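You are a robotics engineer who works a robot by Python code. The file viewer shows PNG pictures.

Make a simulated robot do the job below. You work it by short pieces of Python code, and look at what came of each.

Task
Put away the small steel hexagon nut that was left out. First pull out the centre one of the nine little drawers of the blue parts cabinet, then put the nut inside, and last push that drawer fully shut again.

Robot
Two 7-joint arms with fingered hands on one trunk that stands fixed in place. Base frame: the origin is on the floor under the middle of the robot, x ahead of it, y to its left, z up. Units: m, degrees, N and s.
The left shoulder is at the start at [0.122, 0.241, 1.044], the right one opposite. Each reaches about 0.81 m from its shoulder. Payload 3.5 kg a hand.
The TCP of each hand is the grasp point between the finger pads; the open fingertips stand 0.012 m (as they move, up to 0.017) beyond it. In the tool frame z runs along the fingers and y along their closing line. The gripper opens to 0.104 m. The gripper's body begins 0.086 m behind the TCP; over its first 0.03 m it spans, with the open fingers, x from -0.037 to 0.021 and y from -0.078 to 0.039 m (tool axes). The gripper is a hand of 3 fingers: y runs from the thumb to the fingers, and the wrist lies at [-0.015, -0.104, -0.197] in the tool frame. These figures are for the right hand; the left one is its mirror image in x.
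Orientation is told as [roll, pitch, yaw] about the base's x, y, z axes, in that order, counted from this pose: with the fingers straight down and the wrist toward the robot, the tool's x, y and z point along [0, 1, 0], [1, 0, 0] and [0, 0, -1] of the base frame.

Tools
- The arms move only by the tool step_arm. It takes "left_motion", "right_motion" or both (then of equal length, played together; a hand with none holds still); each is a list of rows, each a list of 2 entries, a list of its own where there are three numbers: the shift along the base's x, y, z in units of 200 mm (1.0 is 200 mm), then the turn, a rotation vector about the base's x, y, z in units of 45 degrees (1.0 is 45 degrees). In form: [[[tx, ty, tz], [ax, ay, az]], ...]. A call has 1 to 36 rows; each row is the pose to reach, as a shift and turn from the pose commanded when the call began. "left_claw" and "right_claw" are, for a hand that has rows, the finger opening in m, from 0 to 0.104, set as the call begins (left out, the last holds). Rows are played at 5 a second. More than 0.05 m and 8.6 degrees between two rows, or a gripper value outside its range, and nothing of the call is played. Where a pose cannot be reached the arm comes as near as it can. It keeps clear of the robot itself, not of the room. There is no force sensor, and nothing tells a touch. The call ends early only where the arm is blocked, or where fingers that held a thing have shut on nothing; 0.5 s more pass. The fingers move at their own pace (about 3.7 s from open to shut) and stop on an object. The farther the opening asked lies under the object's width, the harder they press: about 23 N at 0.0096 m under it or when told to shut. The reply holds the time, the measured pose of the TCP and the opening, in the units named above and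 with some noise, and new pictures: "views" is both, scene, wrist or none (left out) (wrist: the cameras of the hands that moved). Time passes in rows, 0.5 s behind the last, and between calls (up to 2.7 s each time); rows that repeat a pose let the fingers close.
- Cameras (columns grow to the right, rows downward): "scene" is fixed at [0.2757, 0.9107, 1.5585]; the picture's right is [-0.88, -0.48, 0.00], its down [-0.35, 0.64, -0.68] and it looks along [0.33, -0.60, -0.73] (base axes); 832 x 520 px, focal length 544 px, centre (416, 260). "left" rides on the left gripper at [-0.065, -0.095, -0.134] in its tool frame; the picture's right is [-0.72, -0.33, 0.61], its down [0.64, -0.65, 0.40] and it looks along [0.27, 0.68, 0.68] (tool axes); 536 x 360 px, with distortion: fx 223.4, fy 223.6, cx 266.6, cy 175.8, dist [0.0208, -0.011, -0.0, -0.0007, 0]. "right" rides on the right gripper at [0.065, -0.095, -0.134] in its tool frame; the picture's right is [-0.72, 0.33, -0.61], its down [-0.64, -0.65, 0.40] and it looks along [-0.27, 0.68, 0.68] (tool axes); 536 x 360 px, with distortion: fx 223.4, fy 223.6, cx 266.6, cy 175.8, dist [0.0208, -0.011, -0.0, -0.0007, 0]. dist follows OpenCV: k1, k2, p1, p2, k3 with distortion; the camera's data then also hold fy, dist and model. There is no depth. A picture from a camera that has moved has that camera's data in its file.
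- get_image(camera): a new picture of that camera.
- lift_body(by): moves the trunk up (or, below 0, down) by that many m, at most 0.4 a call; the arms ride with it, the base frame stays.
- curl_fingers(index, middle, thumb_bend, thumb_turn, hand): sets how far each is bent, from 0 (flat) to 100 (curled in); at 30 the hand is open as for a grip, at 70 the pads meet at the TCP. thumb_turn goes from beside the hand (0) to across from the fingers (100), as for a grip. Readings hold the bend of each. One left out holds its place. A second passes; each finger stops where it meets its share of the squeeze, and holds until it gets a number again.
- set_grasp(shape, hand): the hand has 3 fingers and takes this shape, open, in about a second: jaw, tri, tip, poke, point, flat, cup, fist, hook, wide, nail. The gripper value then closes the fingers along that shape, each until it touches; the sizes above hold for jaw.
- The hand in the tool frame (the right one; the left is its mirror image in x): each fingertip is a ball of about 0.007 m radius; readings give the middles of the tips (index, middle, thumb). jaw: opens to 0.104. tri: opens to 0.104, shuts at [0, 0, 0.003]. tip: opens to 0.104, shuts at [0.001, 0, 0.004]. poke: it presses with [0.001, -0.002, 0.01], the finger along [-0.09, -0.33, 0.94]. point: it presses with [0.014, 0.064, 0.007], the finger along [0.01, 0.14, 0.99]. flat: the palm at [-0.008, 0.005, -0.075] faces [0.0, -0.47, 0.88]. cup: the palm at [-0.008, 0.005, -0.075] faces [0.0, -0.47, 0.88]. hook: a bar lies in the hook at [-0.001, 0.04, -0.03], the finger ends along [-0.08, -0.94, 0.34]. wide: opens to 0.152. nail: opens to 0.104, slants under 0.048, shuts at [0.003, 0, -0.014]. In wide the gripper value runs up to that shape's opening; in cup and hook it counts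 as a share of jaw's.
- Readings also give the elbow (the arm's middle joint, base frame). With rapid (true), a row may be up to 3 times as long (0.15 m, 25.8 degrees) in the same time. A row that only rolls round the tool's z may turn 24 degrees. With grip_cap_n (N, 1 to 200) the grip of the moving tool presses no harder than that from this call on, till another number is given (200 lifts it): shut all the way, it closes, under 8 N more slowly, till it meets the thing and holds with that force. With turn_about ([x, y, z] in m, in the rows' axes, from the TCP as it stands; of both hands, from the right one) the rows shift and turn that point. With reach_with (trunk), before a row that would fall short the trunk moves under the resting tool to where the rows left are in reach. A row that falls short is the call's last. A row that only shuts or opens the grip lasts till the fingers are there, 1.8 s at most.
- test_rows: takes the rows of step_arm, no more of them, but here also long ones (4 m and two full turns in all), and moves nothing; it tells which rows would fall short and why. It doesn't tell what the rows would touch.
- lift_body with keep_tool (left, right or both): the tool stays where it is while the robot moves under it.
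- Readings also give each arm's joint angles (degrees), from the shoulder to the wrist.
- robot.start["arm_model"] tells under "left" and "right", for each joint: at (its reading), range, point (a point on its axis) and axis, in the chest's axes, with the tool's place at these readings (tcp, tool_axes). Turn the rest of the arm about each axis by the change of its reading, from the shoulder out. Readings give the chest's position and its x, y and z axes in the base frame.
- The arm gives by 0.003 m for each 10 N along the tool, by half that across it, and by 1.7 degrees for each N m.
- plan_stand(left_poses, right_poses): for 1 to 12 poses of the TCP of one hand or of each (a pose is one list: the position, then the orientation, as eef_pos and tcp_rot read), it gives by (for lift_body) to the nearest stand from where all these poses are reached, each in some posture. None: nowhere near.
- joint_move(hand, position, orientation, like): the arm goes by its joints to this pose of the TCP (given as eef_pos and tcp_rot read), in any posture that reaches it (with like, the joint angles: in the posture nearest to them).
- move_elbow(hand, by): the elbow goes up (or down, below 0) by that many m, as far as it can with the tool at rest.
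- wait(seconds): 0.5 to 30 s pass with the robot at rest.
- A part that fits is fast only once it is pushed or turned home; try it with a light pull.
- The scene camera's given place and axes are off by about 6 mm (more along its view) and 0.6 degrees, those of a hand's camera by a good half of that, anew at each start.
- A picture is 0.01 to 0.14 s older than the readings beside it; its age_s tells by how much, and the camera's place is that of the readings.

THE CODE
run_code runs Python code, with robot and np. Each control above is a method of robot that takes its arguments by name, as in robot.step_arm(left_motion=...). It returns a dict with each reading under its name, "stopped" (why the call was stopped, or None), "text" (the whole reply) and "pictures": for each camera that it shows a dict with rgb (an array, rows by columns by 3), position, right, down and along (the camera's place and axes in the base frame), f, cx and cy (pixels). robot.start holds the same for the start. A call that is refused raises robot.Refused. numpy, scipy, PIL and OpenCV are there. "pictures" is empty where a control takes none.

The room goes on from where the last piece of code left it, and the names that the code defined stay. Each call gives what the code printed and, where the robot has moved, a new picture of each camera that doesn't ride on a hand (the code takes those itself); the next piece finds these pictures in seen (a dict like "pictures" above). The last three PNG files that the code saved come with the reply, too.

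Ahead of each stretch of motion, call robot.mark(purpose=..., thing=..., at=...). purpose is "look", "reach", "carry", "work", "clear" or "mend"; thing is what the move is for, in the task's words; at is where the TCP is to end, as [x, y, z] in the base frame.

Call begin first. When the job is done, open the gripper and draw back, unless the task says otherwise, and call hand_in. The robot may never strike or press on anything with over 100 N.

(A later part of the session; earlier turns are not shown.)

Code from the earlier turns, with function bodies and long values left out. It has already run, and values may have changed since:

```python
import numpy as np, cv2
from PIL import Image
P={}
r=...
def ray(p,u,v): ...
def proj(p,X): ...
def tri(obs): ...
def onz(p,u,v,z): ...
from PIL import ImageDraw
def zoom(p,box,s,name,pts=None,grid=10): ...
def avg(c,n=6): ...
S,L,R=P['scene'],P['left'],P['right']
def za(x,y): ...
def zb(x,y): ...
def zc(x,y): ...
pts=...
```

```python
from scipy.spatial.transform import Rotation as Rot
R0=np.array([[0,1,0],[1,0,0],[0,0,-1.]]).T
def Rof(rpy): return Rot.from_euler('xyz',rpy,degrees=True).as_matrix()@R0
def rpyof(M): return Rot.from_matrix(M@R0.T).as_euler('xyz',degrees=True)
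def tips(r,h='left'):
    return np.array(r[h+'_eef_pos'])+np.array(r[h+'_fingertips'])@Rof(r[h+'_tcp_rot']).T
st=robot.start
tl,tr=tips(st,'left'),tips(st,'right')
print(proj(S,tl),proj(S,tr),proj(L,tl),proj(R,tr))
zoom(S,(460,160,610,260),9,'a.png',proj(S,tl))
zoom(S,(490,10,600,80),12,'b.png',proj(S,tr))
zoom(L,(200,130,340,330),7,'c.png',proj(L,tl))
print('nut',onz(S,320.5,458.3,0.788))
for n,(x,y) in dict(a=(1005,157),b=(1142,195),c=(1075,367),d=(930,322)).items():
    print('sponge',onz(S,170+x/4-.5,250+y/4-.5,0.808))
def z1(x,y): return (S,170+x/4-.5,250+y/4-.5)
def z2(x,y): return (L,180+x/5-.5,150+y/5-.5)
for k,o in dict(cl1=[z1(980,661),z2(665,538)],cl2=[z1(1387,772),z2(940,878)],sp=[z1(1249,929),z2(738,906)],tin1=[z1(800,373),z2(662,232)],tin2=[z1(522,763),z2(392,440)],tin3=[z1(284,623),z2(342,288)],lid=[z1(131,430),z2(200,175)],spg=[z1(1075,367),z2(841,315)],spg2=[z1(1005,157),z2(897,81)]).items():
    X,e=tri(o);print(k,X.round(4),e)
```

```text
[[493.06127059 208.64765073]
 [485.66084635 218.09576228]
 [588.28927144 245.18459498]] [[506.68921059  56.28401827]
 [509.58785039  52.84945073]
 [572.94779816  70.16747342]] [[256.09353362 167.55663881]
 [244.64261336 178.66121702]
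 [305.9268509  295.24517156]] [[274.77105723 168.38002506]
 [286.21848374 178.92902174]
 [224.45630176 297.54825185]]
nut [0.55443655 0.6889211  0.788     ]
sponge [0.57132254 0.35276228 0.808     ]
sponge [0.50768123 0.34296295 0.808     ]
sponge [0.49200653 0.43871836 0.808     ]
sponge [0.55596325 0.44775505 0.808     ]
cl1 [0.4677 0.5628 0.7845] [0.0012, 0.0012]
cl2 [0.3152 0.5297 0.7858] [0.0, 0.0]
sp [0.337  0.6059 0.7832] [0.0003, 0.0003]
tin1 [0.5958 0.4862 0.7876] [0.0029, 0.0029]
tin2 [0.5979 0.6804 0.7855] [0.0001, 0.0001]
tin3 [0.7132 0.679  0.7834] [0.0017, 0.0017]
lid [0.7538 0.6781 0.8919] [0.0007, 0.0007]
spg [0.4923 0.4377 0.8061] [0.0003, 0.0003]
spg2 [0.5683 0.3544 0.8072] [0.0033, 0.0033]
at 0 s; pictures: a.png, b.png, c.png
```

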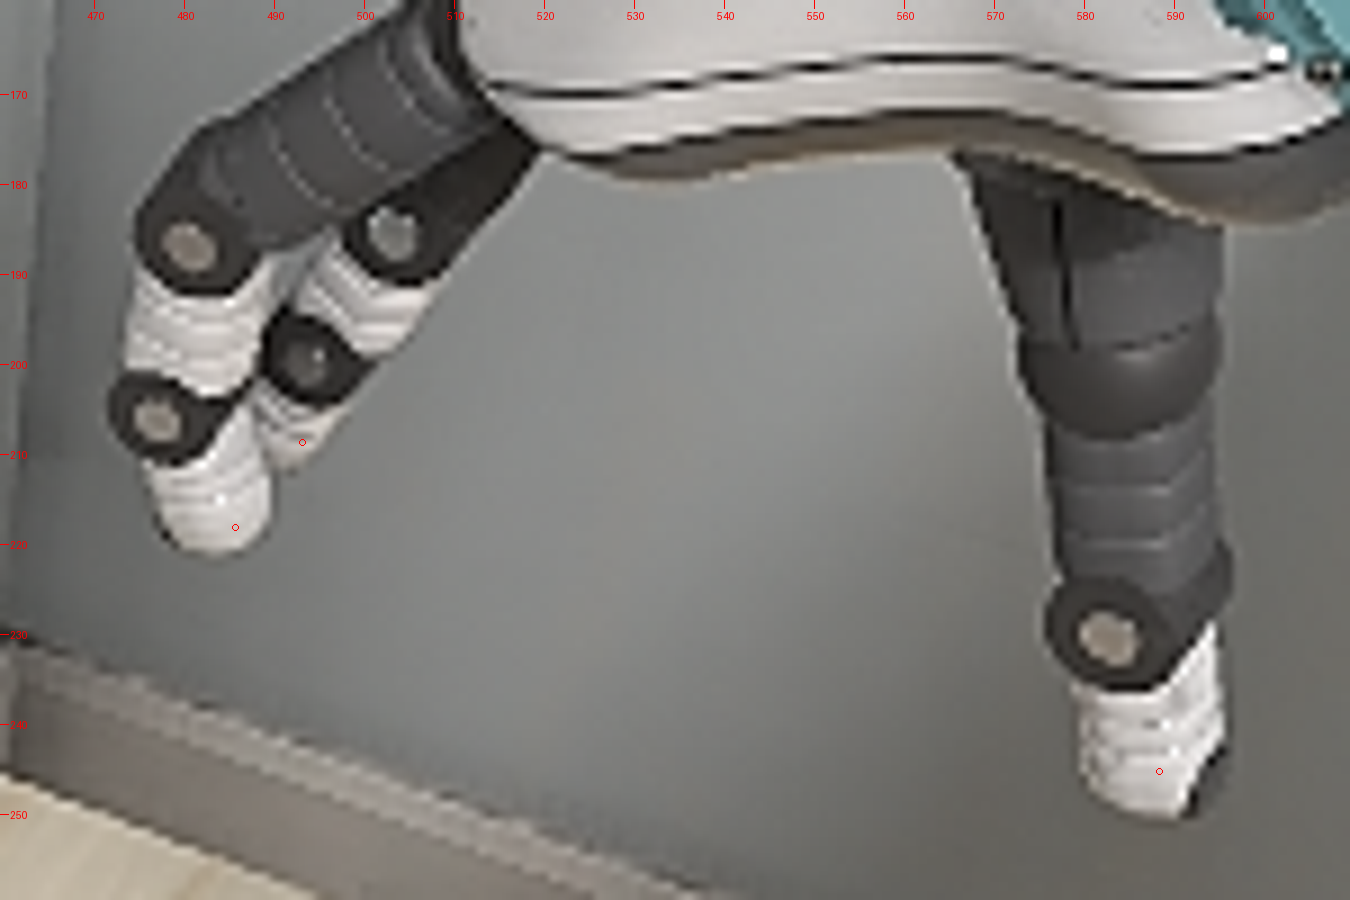

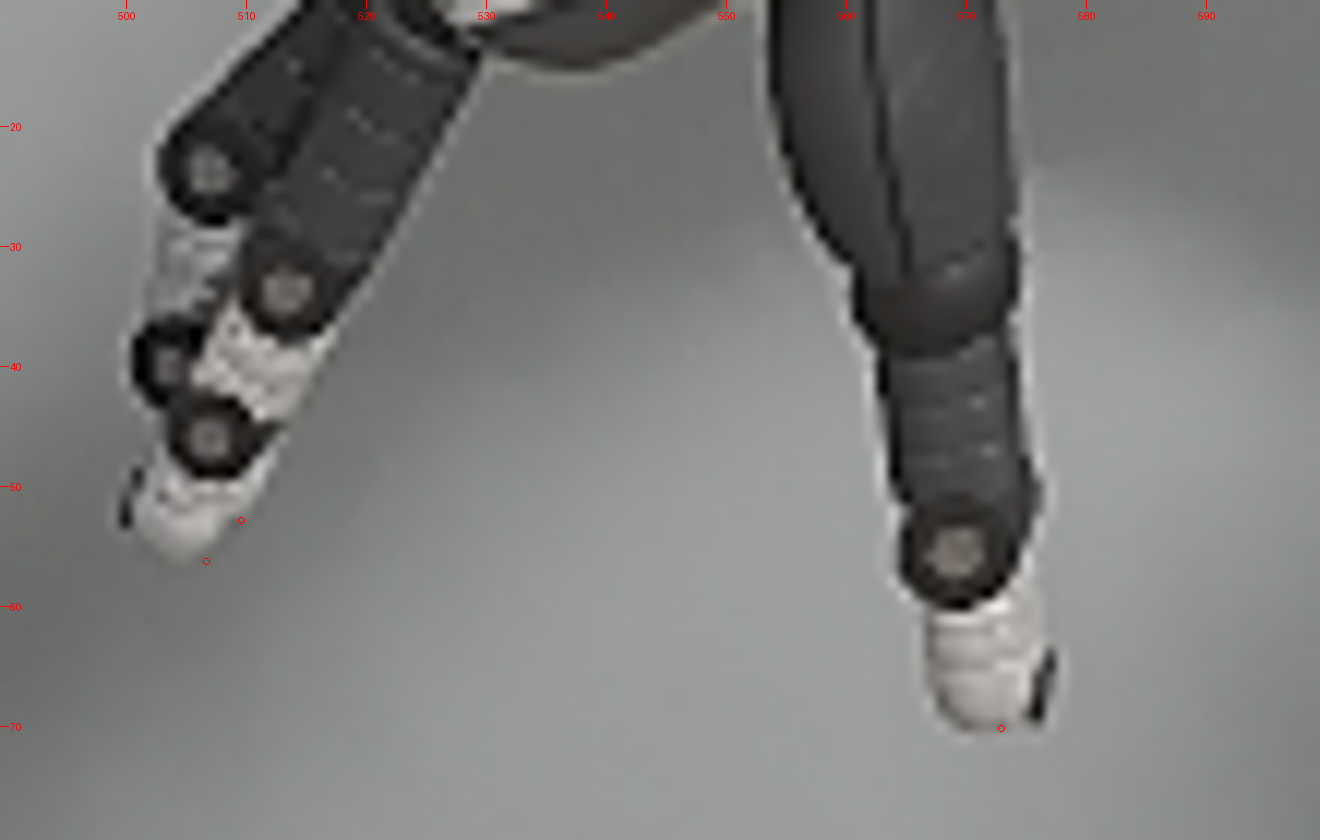

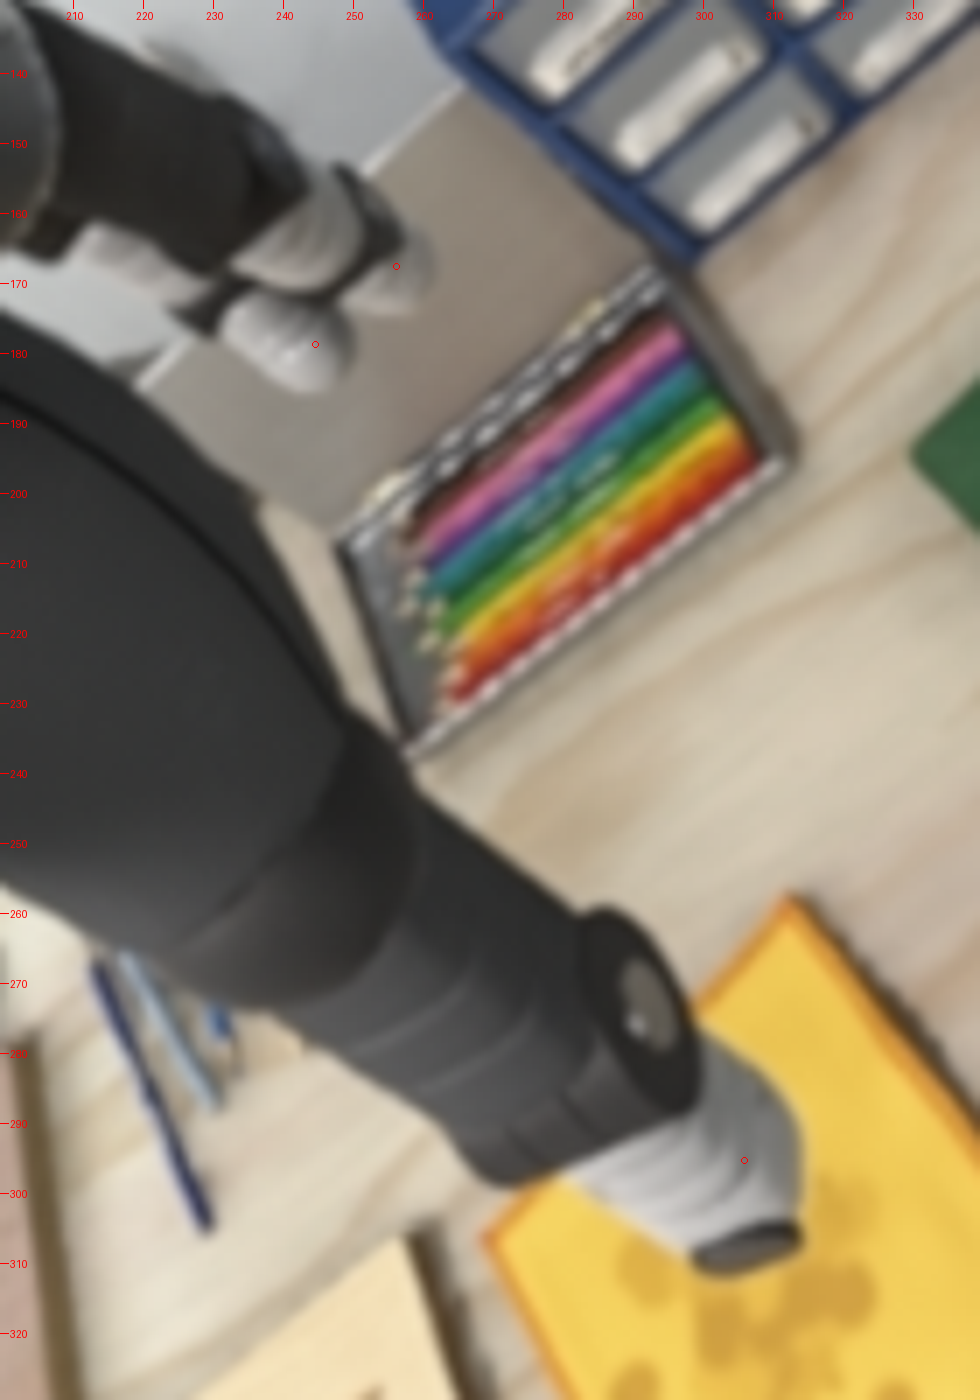

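```python
from scipy.optimize import least_squares
def corr(p,d):
    q=dict(p);C=np.stack([p['right'],p['down'],p['along']],1)
    q['position']=np.array(p['position'])+C@d[:3]
    C2=C@Rot.from_rotvec(d[3:]).as_matrix()
    q['right'],q['down'],q['along']=C2.T
    return q
S['cam']='scene';L['cam']='left';R['cam']='right'
names=['x0','yc','yaw','zt','W','D','H','ztab','rp','cp','tw','tout','tin']
g0=np.array([0.70,0.346,0,0.778,0.258,0.15,0.168,0.869,0.054,0.083,0.047,0.015,0.004])
def cab(g,a,b,z):
    c,s=np.cos(g['yaw']),np.sin(g['yaw'])
    return np.array([g['x0']+c*a-s*b,g['yc']+s*a+c*b,z])
def corner(back,side,top): return lambda g: cab(g,g['D']*back,side*g['W']/2,g['zt']+g['H']*top)
def tab(row,col,side,outer): return lambda g: cab(g,-(g['tout'] if outer else g['tin']),col*g['cp']+side*g['tw']/2,g['ztab']+row*g['rp'])
OBS=[]
for k,f in {'top_back_right':corner(1,-1,1),'top_front_right':corner(0,-1,1),'bot_front_right':corner(0,-1,0),'top_front_left':corner(0,1,1),'bot_front_left':corner(0,1,0),'top_back_left':corner(1,1,1),
 'tabC_outer_right':tab(0,0,-1,1),'tabC_outer_left':tab(0,0,1,1),'tabC_in_right':tab(0,0,-1,0),'tabC_in_left':tab(0,0,1,0),'tabT_outer_right':tab(1,0,-1,1),'tabT_outer_left':tab(1,0,1,1),'tabB_outer_right':tab(-1,0,-1,1),'tabB_outer_left':tab(-1,0,1,1),'tabTR_outer_right':tab(1,-1,-1,1),'tabTR_outer_left':tab(1,-1,1,1)}.items():
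    for o in pts[k]: OBS.append((f,o,0.7))
for f,o in [(tab(0,1,1,1),zc(-3,103)),(tab(0,1,-1,1),zc(205,266)),(tab(-1,1,1,1),zc(34,300)),(tab(-1,1,-1,1),zc(225,446)),(tab(0,-1,1,1),zc(692,656)),(tab(0,-1,-1,1),zc(868,794)),(tab(-1,-1,1,1),zc(668,788)),(tab(-1,-1,-1,1),zc(834,914)),
 (tab(1,1,-1,1),za(370,761)),(tab(0,1,-1,1),za(393,919)),(tab(-1,1,-1,1),za(414,1064)),(tab(0,-1,-1,1),za(736,524)),(tab(-1,-1,-1,1),za(741,668))]:
    OBS.append((f,o,0.7))
def fixed(X): return lambda g: X
OBS+= [(fixed(tl[1]),(S,483.8,215.5),1.5),(fixed(tl[0]),(S,491.5,206.3),1.5),(fixed(tl[2]),(S,586.5,244),1.5),(fixed(tr[0]),(S,504.5,52.3),1.5),(fixed(tr[2]),(S,571.3,66.3),1.5),
       (fixed(tl[0]),(L,254.5,167.5),1.5),(fixed(tl[1]),(L,243.3,178.6),1.5),(fixed(tl[2]),(L,303.8,295.5),2)]
FREE=[pts['spot'],pts['spot2'],[z1(980,661),z2(665,538)],[z1(1387,772),z2(940,878)],[z1(1249,929),z2(738,906)],[z1(800,373),z2(662,232)],[z1(522,763),z2(392,440)],[z1(284,623),z2(342,288)]]
CI={'scene':0,'left':1,'right':2}
def bundle():
    X0=np.array([tri(o)[0] for o in FREE]).ravel()
    n=len(names)
    def res(v):
        g=dict(zip(names,v[:n]));d=v[n:n+18].reshape(3,6);X=v[n+18:].reshape(-1,3)
        cache={}
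        def cp(p):
            if id(p) not in cache: cache[id(p)]=corr(p,d[CI[p['cam']]])
            return cache[id(p)]
        r=[]
        for f,(p,u,w),s in OBS: r+=list((proj(cp(p),f(g))[0]-[u,w])/s)
        for Xi,o in zip(X,FREE):
            for p,u,w in o: r+=list((proj(cp(p),Xi)[0]-[u,w])/0.7)
        r+=list(d[0]/np.array([.004,.004,.007,.007,.007,.007]))+list(d[1]/np.array([.002,.002,.004,.004,.004,.004]))+list(d[2]/np.array([.002,.002,.004,.004,.004,.004]))
        return np.array(r)
    s=least_squares(res,np.r_[g0,np.zeros(18),X0],loss='soft_l1',x_scale=0.01)
    sd=np.sqrt(np.diag(np.linalg.pinv(s.jac.T@s.jac)))
    g=dict(zip(names,s.x[:n]));d=s.x[n:n+18].reshape(3,6)
    for k,a,b in zip(names,s.x,sd): print(k,round(a,4),'+-',round(b,4))
    print(d.round(4),'rms',np.sqrt(np.mean(s.fun**2)),'max',np.abs(s.fun).max(),np.abs(s.fun).argmax()//2)
    print(s.x[n+18:].reshape(-1,3).round(4))
    return g,d
G,DC=bundle()
def cc(p): return corr(p,DC[CI[p['cam']]])
print('nut',onz(cc(S),320.5,458.3,G['zt']+0.009))
# arm model
am=st['arm_model']['left']
def fk(q,r=None,full=False):
    r=r or st
    Cp=np.array(r['chest position']);CA=np.array(r['chest axes']).T
    M=np.eye(3);t=np.zeros(3);js=[]
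    for i in range(7):
        a=np.array(am['axis'][i]);a=a/np.linalg.norm(a);p=np.array(am['point'][i])
        js.append(Cp+CA@(M@p+t))
        Q=Rot.from_rotvec(a*np.radians(q[i]-am['at'][i])).as_matrix()
        t=t+M@(p-Q@p);M=M@Q
    pos=Cp+CA@(M@np.array(am['tcp'])+t);Ro=CA@M@np.array(am['tool_axes']).T
    return (pos,Ro,np.array(js)) if full else (pos,Ro)
print(fk(am['at'],full=True))
lo,hi=np.array(am['range']).T
def ik(pos,Ro,q0,r=None,w=1e-5):
    def f(q):
        p,M=fk(q,r);return np.r_[(p-pos),0.2*Rot.from_matrix(M@Ro.T).as_rotvec(),w*(q-q0)]
    s=least_squares(f,np.clip(q0,lo+.1,hi-.1),bounds=(lo,hi));return s.x,np.linalg.norm(s.fun[:6])
RA=np.array([[0,-1,0],[0,0,-1],[1,0,0.]]).T
print(rpyof(RA))
for j7 in (-150,160):
    for x in (0.69,0.60):
        q0=np.array(am['at']);q0[6]=j7
        q,e=ik(np.array([x,0.346,0.869]),RA,q0);print(x,q.round(0),round(e,4),fk(q,full=True)[2][[3,5]].round(3).tolist())
q,e=ik(np.array([0.555,0.689,0.79]),R0,np.array(am['at']));print(q.round(0),e,fk(q,full=True)[2][[3,5]].round(3).tolist())
```

```text
x0 0.6998 +- 0.0029
yc 0.3454 +- 0.0016
yaw -0.0016 +- 0.0041
zt 0.7799 +- 0.0041
W 0.2587 +- 0.002
D 0.1478 +- 0.0017
H 0.1677 +- 0.0021
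ztab 0.8689 +- 0.0031
rp 0.0543 +- 0.0006
cp 0.0826 +- 0.0006
tw 0.0467 +- 0.0005
tout 0.0158 +- 0.0009
tin 0.0055 +- 0.0012
[[ 0.0022 -0.0008  0.0102 -0.0041  0.0024  0.0015]
 [ 0.0011 -0.0003 -0.0014 -0.0012 -0.0001 -0.0004]
 [ 0.0018 -0.0004  0.0003 -0.0001  0.0021  0.0066]] rms 0.4594600436419481 max 1.6375819874388944 81
[[0.7585 0.2302 0.9489]
 [0.724  0.4298 0.9492]
 [0.4649 0.5613 0.7861]
 [0.3135 0.5285 0.786 ]
 [0.3351 0.6042 0.7846]
 [0.5922 0.4848 0.7892]
 [0.5926 0.6776 0.7887]
 [0.7067 0.6757 0.7875]]
nut [0.55018787 0.68554947 0.78890725]
(array([0.36897952, 0.44973794, 1.13375382]), array([[ 5.93690000e-04,  1.00000417e+00, -1.91780000e-04],
       [ 9.99999930e-01, -6.20200000e-04, -3.61150000e-04],
       [-4.30150000e-04, -1.91700000e-04, -1.00000425e+00]]), array([[0.1209047 , 0.173496  , 1.044996  ],
       [0.1209181 , 0.240496  , 1.044996  ],
       [0.11750551, 0.3304964 , 1.05415498],
       [0.12417701, 0.53839315, 1.10028119],
       [0.17135081, 0.53307963, 1.18098155],
       [0.26460137, 0.46495327, 1.33101963],
       [0.29764103, 0.4649477 , 1.28707084]]))
solution.py:74: UserWarning: Gimbal lock detected. Setting third angle to zero since it is not possible to uniquely determine all angles.
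[180.  90.   0.]
0.69 [  46.   41.  -18.  108.   28.  -71. -154.] 0.0 [[0.26, 0.431, 0.855], [0.493, 0.331, 0.974]]
0.6 [  28.   50.   -8.  128.   29.  -74. -145.] 0.0 [[0.189, 0.469, 0.858], [0.403, 0.331, 0.974]]
0.69 [ 44.   8.  11. 108.  12. -84. 172.] 0.0 [[0.283, 0.287, 0.793], [0.493, 0.331, 0.974]]
0.6 [ 31.   7.  16. 128.  15. -92. 172.] 0.0 [[0.224, 0.285, 0.763], [0.403, 0.331, 0.974]]
[ 68.  59.  -5.  34.  63. -72. -46.] 2.511833623005179e-05 [[0.262, 0.498, 0.97], [0.451, 0.704, 0.987]]
at 0 s; pictures: none, as the robot has not moved
```

```python
import warnings;warnings.filterwarnings('ignore')
cmd={'p':np.array(st['left_eef_pos']),'R':R0.copy()}
def rows_of(poses):
    return [[list(map(float,(np.array(p)-cmd['p'])/0.2)),list(map(float,np.degrees(Rot.from_matrix(M@cmd['R'].T).as_rotvec())/45))] for p,M in poses]
def ease(n,a=0.2):
    t=np.arange(1,n+1)/n;v=1/(1-a)
    return np.where(t<a,v*t*t/(2*a),np.where(t>1-a,1-v*(1-t)**2/(2*a),v*(t-a/2)))
def bez(C,s):
    C=[np.array(c,float) for c in C]
    while len(C)>1: C=[a*(1-s)+b*s for a,b in zip(C[:-1],C[1:])]
    return C[0]
def rv(v): return Rot.from_rotvec(np.radians(np.array(v,float))).as_matrix()
def check(poses):
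    ps=[(cmd['p'],cmd['R'])]+list(poses)
    print('n',len(poses),'max step',max(np.linalg.norm(a[0]-b[0]) for a,b in zip(ps,ps[1:])).round(4),max(np.degrees(Rot.from_matrix(a[1]@b[1].T).magnitude()) for a,b in zip(ps,ps[1:])).round(2))
def go(poses,**k):
    global last
    r=robot.step_arm(left_motion=rows_of(poses),**k)
    if r['stopped'] is None: cmd['p'],cmd['R']=np.array(poses[-1][0],float),poses[-1][1]
    else: print('STOPPED',r['stopped'])
    last=r;print(r['text']);return r
ax=np.array([1,0,-1])/np.sqrt(2)
pre=np.array([0.635,0.3465,0.869])
path1=[(bez([cmd['p'],[0.46,0.41,1.03],[0.55,0.35,0.885],pre],s),rv(ax*179.99*s)@R0) for s in ease(26,0.15)]
check(path1)
t=robot.test_rows(left_motion=rows_of(path1));print(t)
q=np.array(am['at'])
for p,M in path1[1::3]:
    q,e=ik(p,M,q);print(p.round(3),q.round(0),round(e,4),fk(q,full=True)[2][[3,5]].round(3).tolist())
print('table edge',onz(cc(S),605,303,0.78),onz(cc(S),530,505,0.78))
print(robot.plan_stand(left_poses=[[0.69,0.346,0.869,180,90,0],[0.58,0.346,0.869,180,90,0],[0.55,0.686,0.775,0,0,20],[0.63,0.346,0.85,0,0,0]])['text'])
for k,o in dict(box1=[(S,95,167),(L,38,136)],box2=[(S,201.5,98),(L,88,62)]).items(): print(k,tri([(cc(p),u,v) for p,u,v in o]))
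```

```text
n 26 max step 0.0206 8.14
{'stopped': None, 'text': 'every row is in reach\nleft fingertips at the last pose, as now bent (base frame): [[0.638, 0.353, 0.81], [0.639, 0.336, 0.809], [0.637, 0.347, 0.927]]', 'every row is in reach': '', 'left fingertips at the last pose, as now bent (base frame)': [[0.638, 0.353, 0.81], [0.639, 0.336, 0.809], [0.637, 0.347, 0.927]], 'pictures': {}}
[0.376 0.447 1.126] [  36.   96.   39.  109.  102. -108.   20.] 0.0 [[0.125, 0.538, 1.1], [0.272, 0.457, 1.324]]
[0.407 0.432 1.089] [ 30.  97.  36. 117.  98. -99.   6.] 0.0 [[0.131, 0.538, 1.1], [0.303, 0.418, 1.286]]
[0.444 0.414 1.043] [ 23.  99.  32. 127.  90. -88.  -7.] 0.0 [[0.139, 0.536, 1.109], [0.331, 0.374, 1.232]]
[0.48  0.396 0.997] [ 12. 104.  28. 134.  78. -75. -18.] 0.0 [[0.154, 0.53, 1.13], [0.353, 0.337, 1.171]]
[0.516 0.379 0.955] [ -1. 112.  25. 137.  62. -64. -26.] 0.0 [[0.184, 0.517, 1.153], [0.37, 0.312, 1.11]]
[0.552 0.365 0.918] [-14. 119.  23. 136.  44. -56. -33.] 0.0 [[0.223, 0.5, 1.164], [0.385, 0.301, 1.053]]
[0.588 0.354 0.89 ] [-23. 125.  20. 131.  29. -50. -44.] 0.0 [[0.256, 0.483, 1.165], [0.404, 0.305, 1.007]]
[0.622 0.347 0.873] [-28. 130.  16. 124.  17. -41. -55.] 0.0 [[0.28, 0.467, 1.168], [0.427, 0.322, 0.979]]
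[0.635 0.346 0.869] [-29. 132.  14. 121.  13. -37. -60.] 0.0 [[0.287, 0.46, 1.171], [0.438, 0.331, 0.973]]
table edge [0.26935318 0.20355486 0.78      ] [0.26455581 0.59978341 0.78      ]
by: -0.1
box1 (array([0.6885895 , 0.70871289, 1.27049076]), [0.0002, 0.0002])
box2 (array([0.71003304, 0.56466687, 1.2627417 ]), [0.0077, 0.0077])
at 0 s; pictures: scene
```

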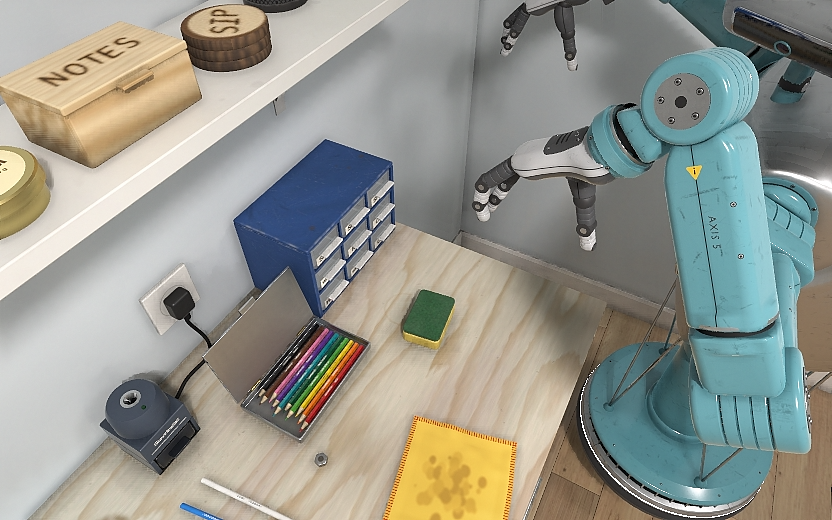

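```python
for yaw in (0,20,40):
    print(yaw,robot.test_rows(left_motion=rows_of([(np.array([0.55,0.686,0.9]),Rof([0,0,yaw])),(np.array([0.55,0.686,0.772]),Rof([0,0,yaw]))]))['text'])
pre=np.array([0.645,0.346,0.869])
path1=[(bez([cmd['p'],[0.47,0.41,1.04],[0.56,0.35,0.89],pre],s),rv(ax*179.99*s)@R0) for s in ease(26,0.15)]
check(path1)
robot.mark(purpose='reach',thing='centre drawer of the blue parts cabinet',at=[0.683,0.346,0.868])
r1=go(path1,left_claw=0.018)
def snap(n=5):
    a=avg('scene',n);a['cam']='scene';b=avg('left',n);b['cam']='left';return a,b
S1,L1=snap()
zoom(L1,(0,0,536,360),3,'a.png',proj(cc(L1),[tab(0,0,s,o)(G) for s in (1,-1) for o in (0,1)]+list(tips(r1))),grid=20)
zoom(S1,(310,170,460,300),8,'b.png',proj(cc(S1),tips(r1)))
```

```text
0 every row is in reach
left fingertips at the last pose, as now bent (base frame): [[0.608, 0.68, 0.768], [0.609, 0.697, 0.767], [0.491, 0.686, 0.769]]
20 every row is in reach
left fingertips at the last pose, as now bent (base frame): [[0.606, 0.7, 0.768], [0.602, 0.717, 0.767], [0.494, 0.666, 0.769]]
40 every row is in reach
left fingertips at the last pose, as now bent (base frame): [[0.598, 0.719, 0.768], [0.588, 0.732, 0.767], [0.505, 0.648, 0.769]]
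n 26 max step 0.0207 8.14
clock: 5.6
left_eef_pos: [0.6446, 0.3466, 0.8689]
left_tcp_rot: [34.7, 89.8, -145.1]
left_grip_width: 0.0175
left_shape: jaw
left_bend: [63.0, 63.0, 63.0, 100.0]
left_fingertips: [[-0.007, 0.0167, 0.0042], [0.0112, 0.0156, 0.0038], [-0.0003, -0.0166, 0.0031]]
left_joint angles: [-29.3, 134.0, 14.1, 118.7, 13.5, -35.5, -58.1]
left_elbow: [0.2941, 0.4538, 1.1712]
right_eef_pos: [0.5149, 0.0312, 1.1101]
right_tcp_rot: [0.0, 0.0, 0.1]
right_grip_width: 0.1037
right_shape: jaw
right_bend: [30.0, 30.0, 30.0, 97.0]
right_fingertips: [[0.006, 0.0583, 0.0027], [-0.0103, 0.0593, 0.0037], [-0.0001, -0.0586, 0.002]]
right_joint angles: [133.7, 4.4, -70.4, 84.6, -102.1, 107.5, -103.4]
right_elbow: [0.3898, -0.2374, 1.1907]
left joints allow a turn about the tool's z of: [110.0, -50.0]
trunk travel left (down, up): [-0.144, 0.61]
chest position: [0.1016, 0.0001, 1.0508]
chest axes: [[0.9585, 0.0, -0.285], [0.0, 1.0, -0.0001], [0.285, 0.0001, 0.9585]]
at 6 s; pictures: scene, a.png, b.png
```

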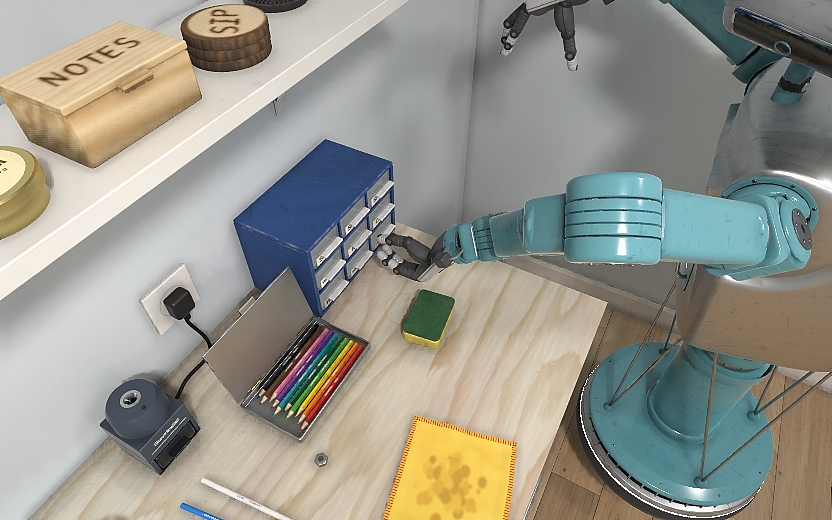

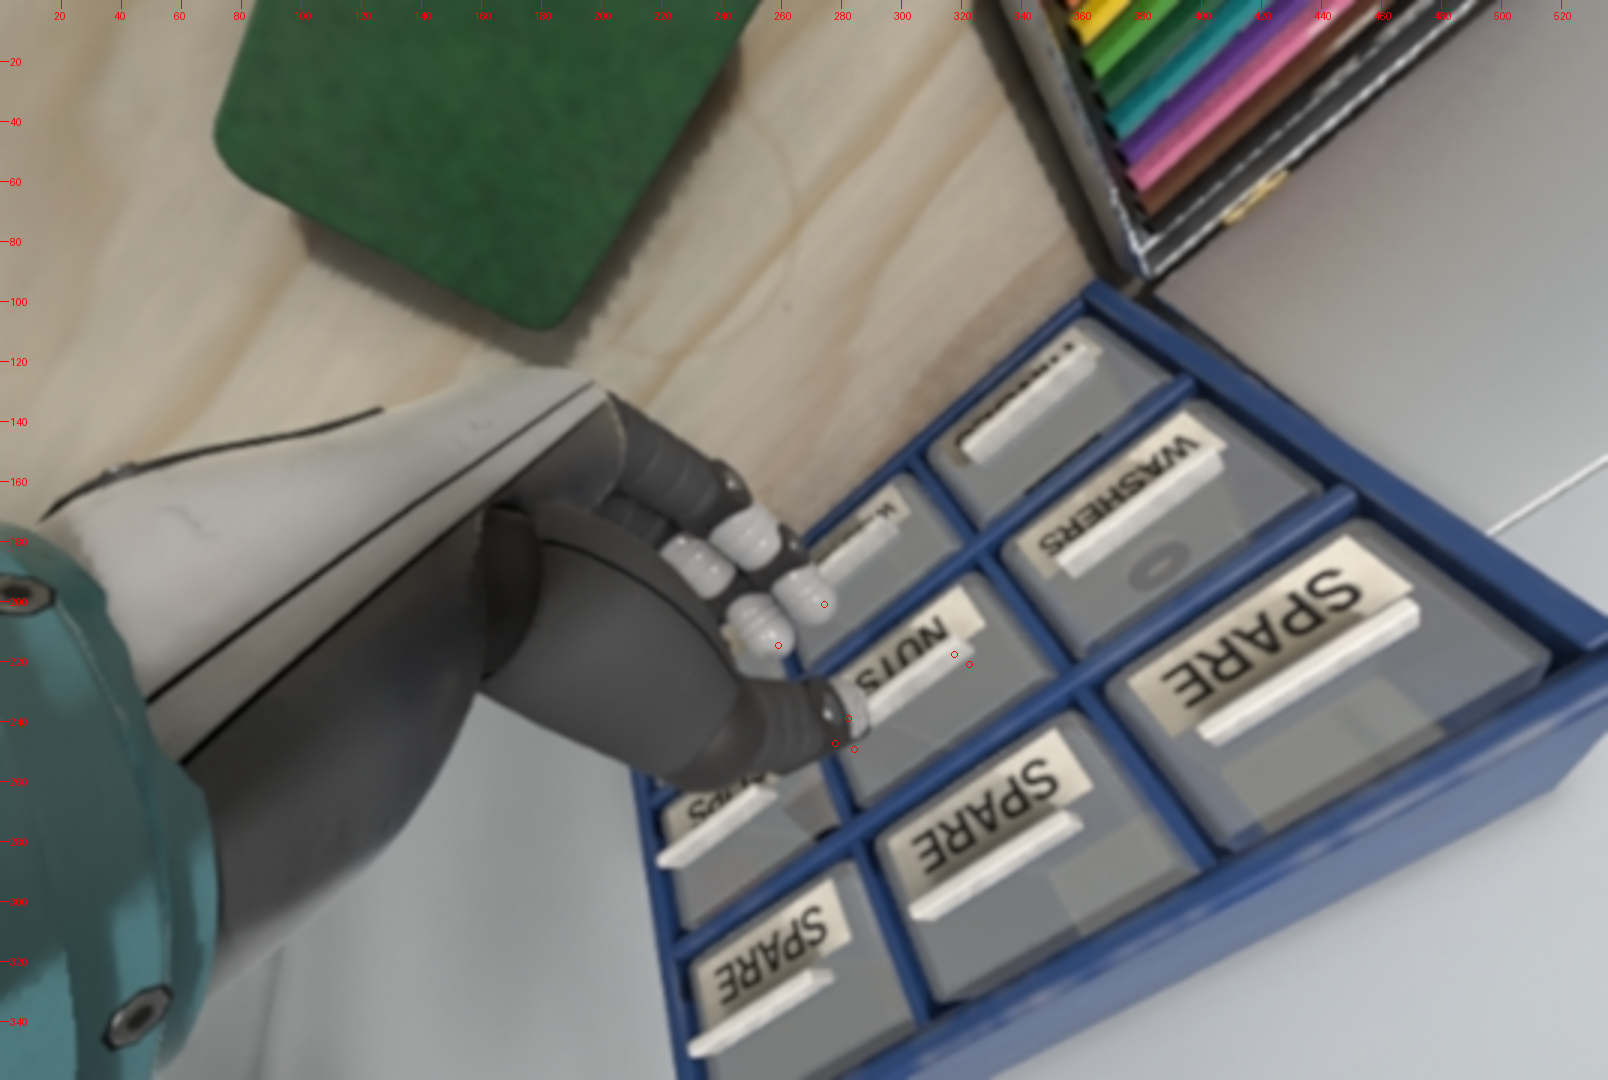

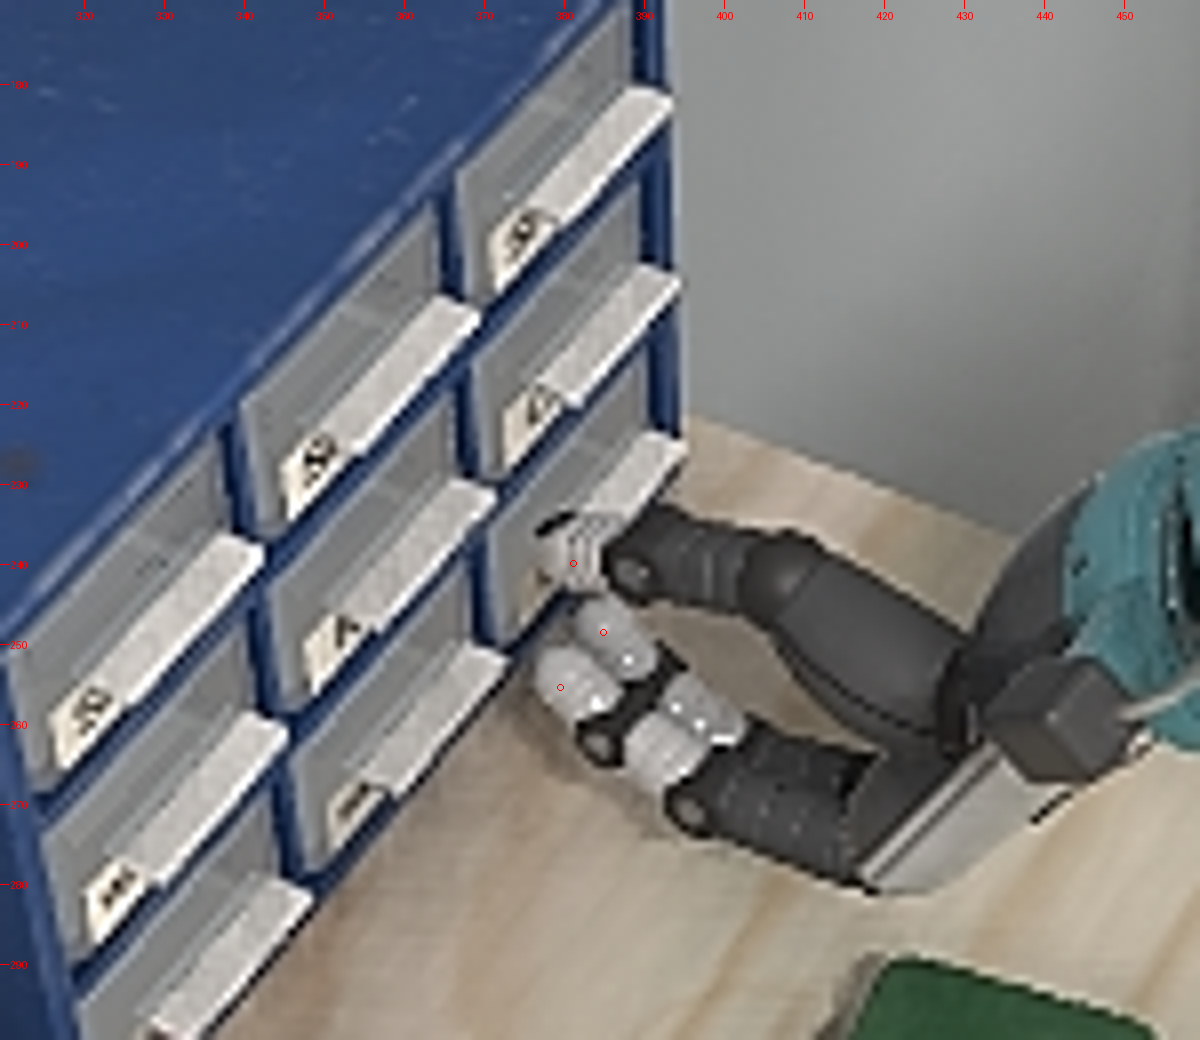

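```python
allt=[tab(r_,c_,s,o)(G) for r_ in (-1,0,1) for c_ in (-1,0,1) for s in (1,-1) for o in (0,1)]
zoom(L1,(340,130,490,260),9,'a.png',proj(cc(L1),allt))
zoom(L1,(210,240,370,360),9,'b.png',proj(cc(L1),allt))
zoom(L1,(230,85,390,255),8,'c.png',proj(cc(L1),allt))
```

```text
at 6 s; pictures: a.png, b.png, c.png
```

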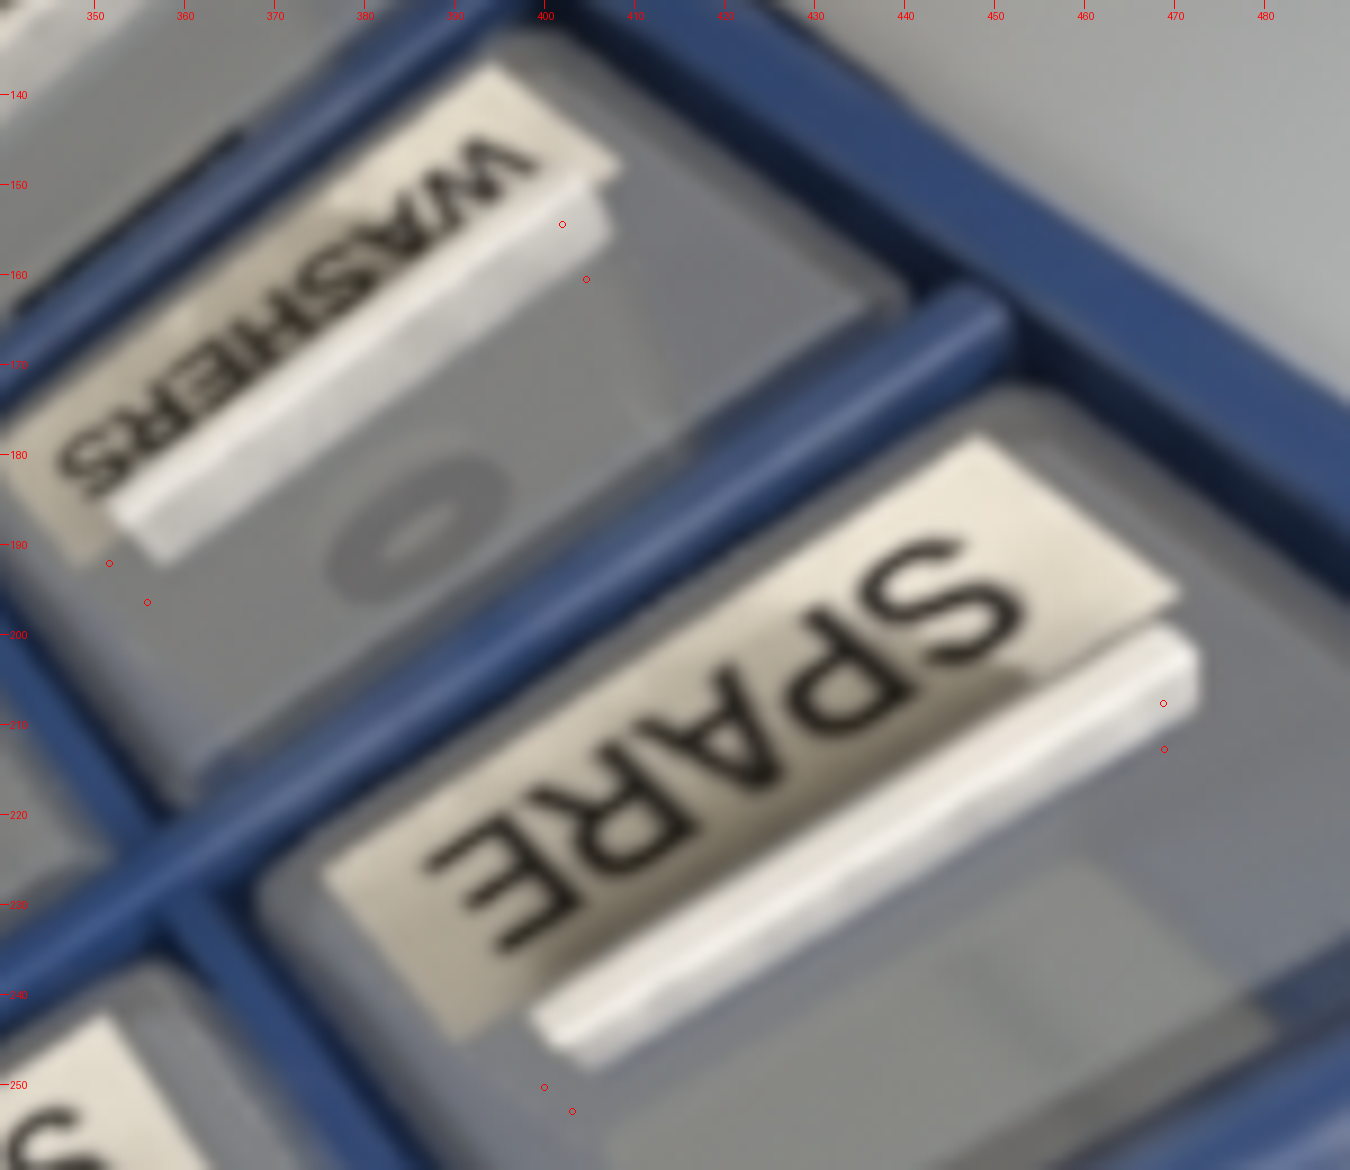

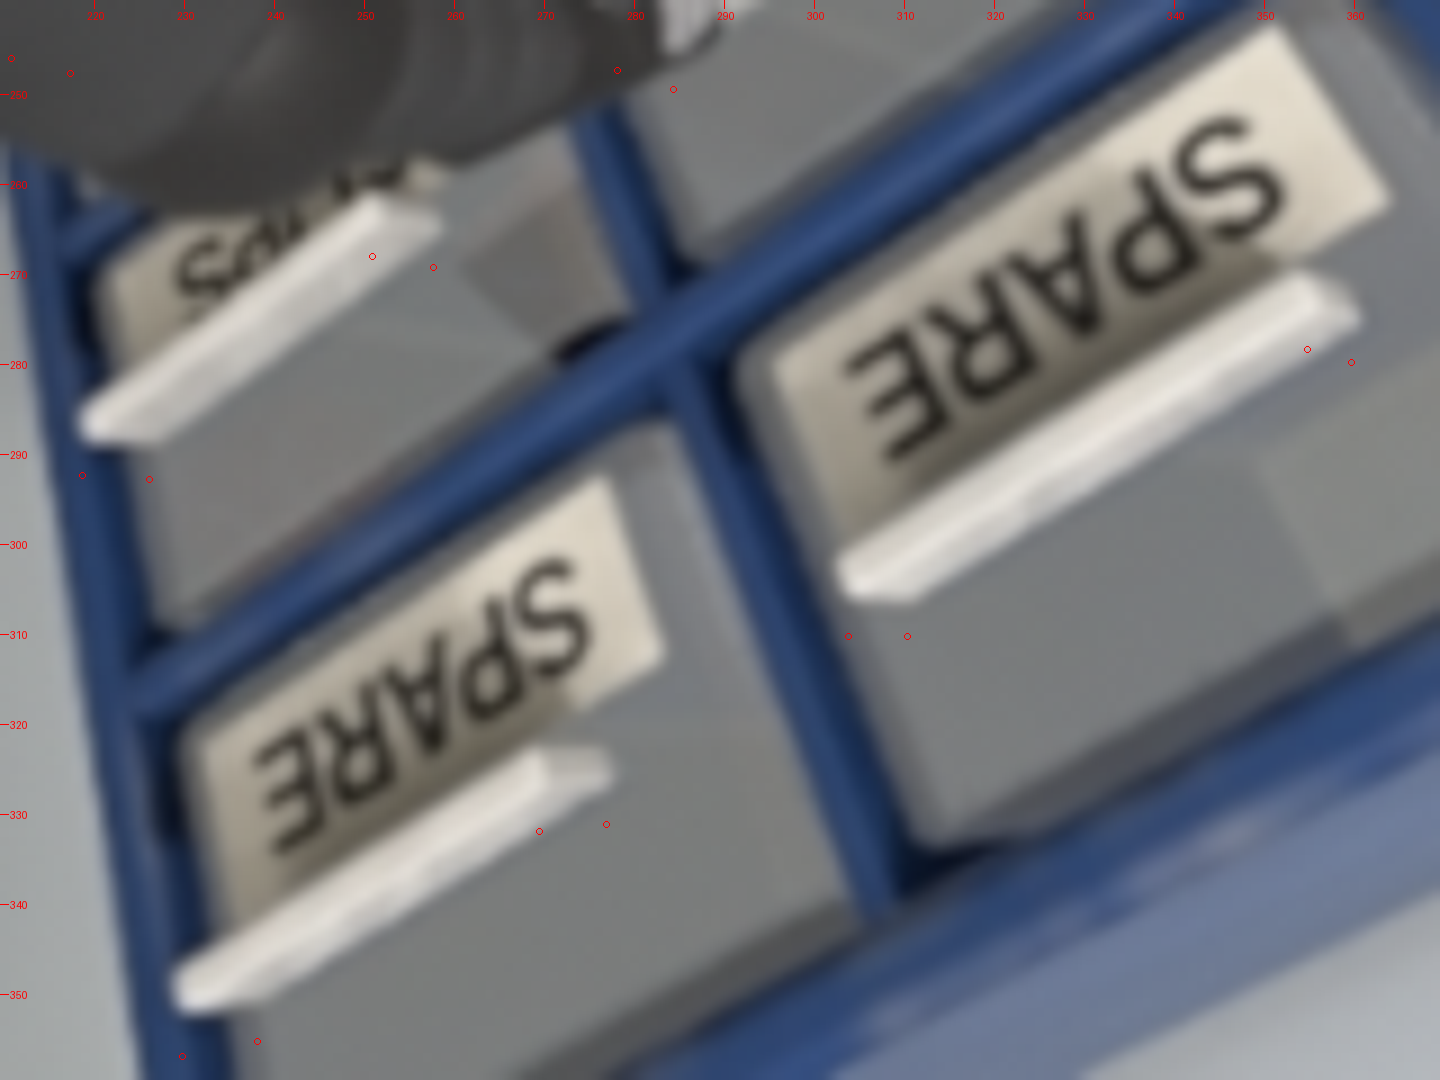

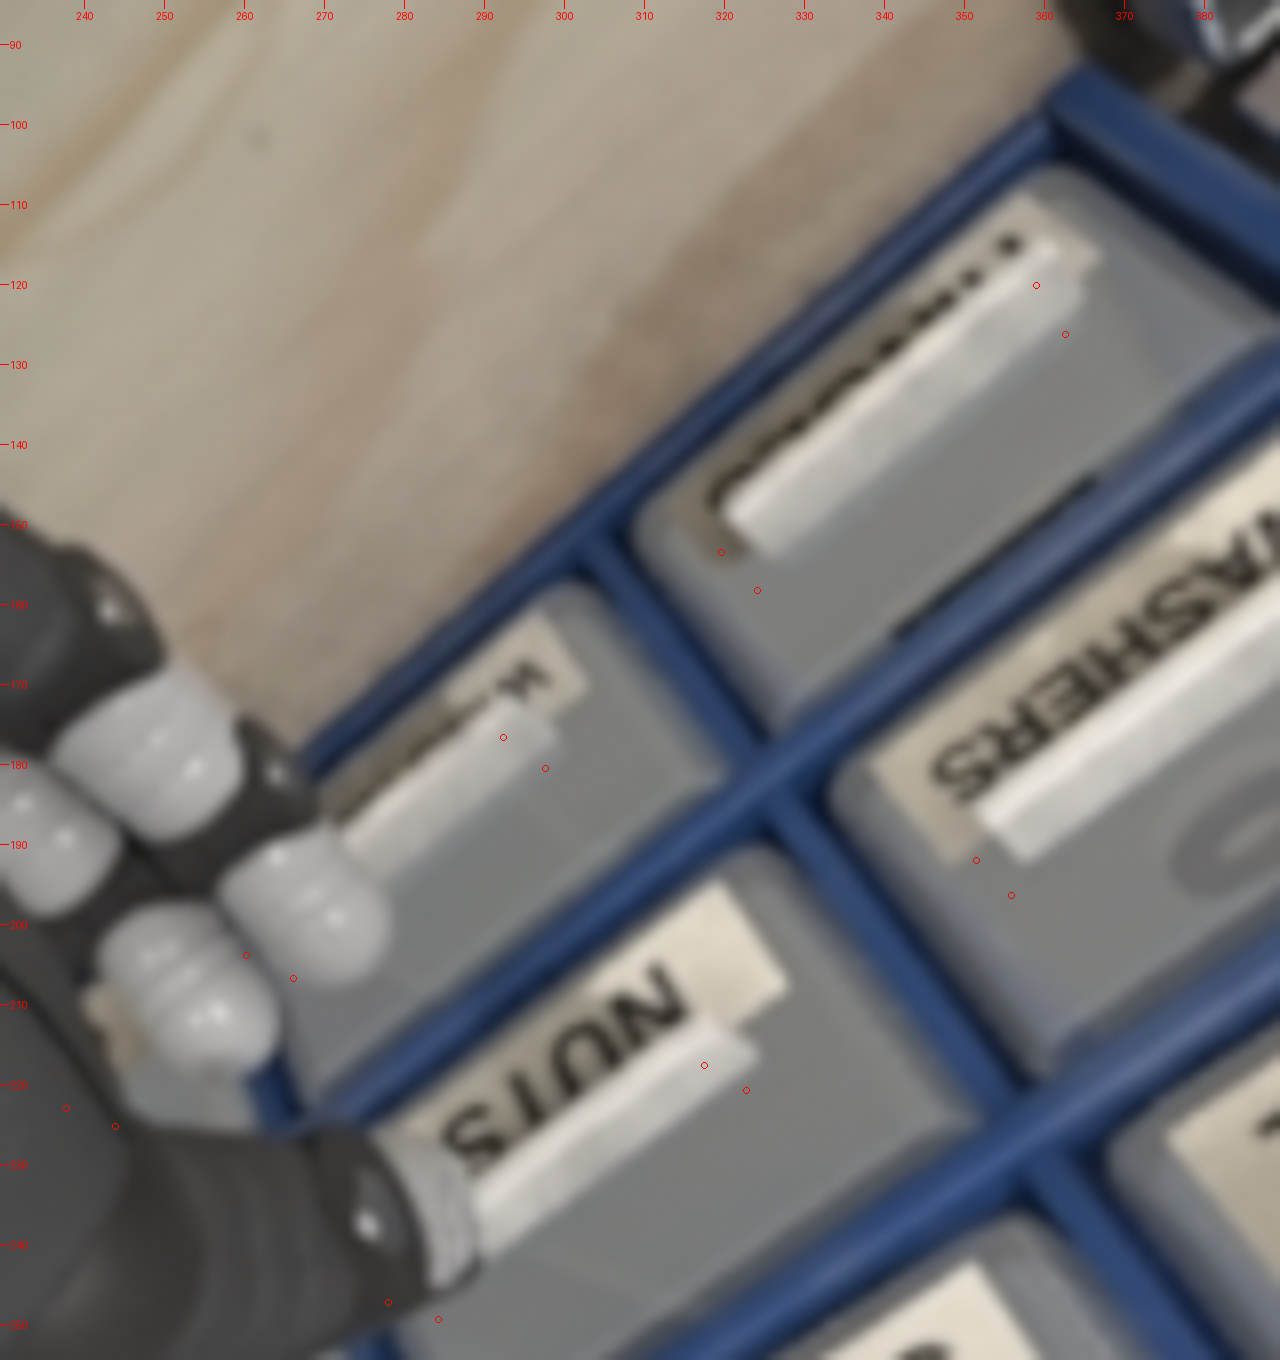

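```python
def zz(p,x0,y0,s): return lambda x,y:(p,x0+x/s-.5,y0+y/s-.5)
a_,b_,c_=zz(L1,340,130,9),zz(L1,210,240,9),zz(L1,230,85,8)
s_=zz(S1,310,170,8)
t1=tips(r1)
for f,o in [(tab(0,1,1,0),a_(616,238)),(tab(0,1,-1,0),a_(161,568)),(tab(0,1,-1,1),a_(124,528)),(tab(0,1,1,1),a_(590,183)),
 (tab(1,1,1,0),a_(1201,708)),(tab(1,1,1,1),a_(1200,655)),(tab(1,1,-1,0),a_(590,1074)),(tab(1,1,-1,1),a_(556,1049)),
 (tab(1,0,1,0),b_(1364,321)),(tab(1,0,1,1),b_(1320,305)),(tab(1,0,-1,0),b_(916,602)),(tab(1,0,-1,1),b_(853,600)),
 (tab(1,-1,1,0),b_(617,781)),(tab(1,-1,1,1),b_(548,789)),(tab(1,-1,-1,0),b_(265,1001)),(tab(1,-1,-1,1),b_(183,1016)),
 (tab(0,-1,1,0),b_(445,229)),(tab(0,-1,-1,0),b_(160,443)),(tab(0,-1,-1,1),b_(86,441)),
 (tab(0,0,1,0),c_(761,1055)),(tab(-1,1,-1,0),c_(772,562)),(tab(-1,1,1,0),c_(1088,300)),(tab(-1,0,1,0),c_(561,737)),(corner(0,1,0),c_(1082,60))]:
    OBS.append((f,o,0.5))
OBS+=[(fixed(t1[0]),s_(560,674),1.2),(fixed(t1[1]),s_(603,620),1.2),(fixed(t1[2]),s_(568,550),1.2),(fixed(t1[0]),c_(338,928),2),(fixed(t1[1]),c_(228,1020),2)]
G,DC=bundle()
print('nut',onz(cc(S),320.5,458.3,G['zt']+0.009))
def onx(p,u,v,x):
    o,d=ray(p,u,v);return o+d*(x-o[0])/d[0]
xo=G['x0']-G['tout']
for o in (a_(556,1049),a_(527,1015),b_(853,600),b_(834,560)): print(onx(cc(o[0]),o[1],o[2],xo))
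print(tri([(cc(p),u,v) for p,u,v in [z1(1008,158),z2(897,84),(L1,181,109)]]))
print('tab outer',xo,'front',G['x0']-G['tin'])
```

```text
x0 0.6982 +- 0.0013
yc 0.3488 +- 0.0005
yaw 0.0017 +- 0.0031
zt 0.7789 +- 0.0015
W 0.259 +- 0.0011
D 0.1479 +- 0.0014
H 0.1684 +- 0.0012
ztab 0.8685 +- 0.001
rp 0.0541 +- 0.0003
cp 0.0827 +- 0.0004
tw 0.0473 +- 0.0003
tout 0.0159 +- 0.0009
tin 0.0051 +- 0.0009
[[ 0.0017 -0.0012  0.0071 -0.007   0.0032 -0.0031]
 [ 0.0017 -0.0007 -0.0019 -0.0079 -0.0023 -0.0049]
 [ 0.0003 -0.0009 -0.0015  0.0015  0.0003  0.0048]] rms 0.51838458355606 max 1.9644480603991077 106
[[0.7575 0.2336 0.9484]
 [0.7228 0.4327 0.9484]
 [0.4627 0.5628 0.7842]
 [0.311  0.5289 0.7837]
 [0.3323 0.6052 0.7823]
 [0.5903 0.487  0.7879]
 [0.5902 0.6803 0.7871]
 [0.7042 0.679  0.7862]]
nut [0.54761665 0.68821794 0.78786784]
[0.68226488 0.40753902 0.92254662]
[0.68226488 0.40750693 0.91967895]
[0.68226488 0.32505605 0.92276002]
[0.68226488 0.32481827 0.91946299]
(array([0.56121504, 0.35680272, 0.80795178]), [0.0011, 0.0009, 0.0002])
tab outer 0.6822648807674035 front 0.6930495651113362
at 6 s; pictures: none, as the robot has not moved
```

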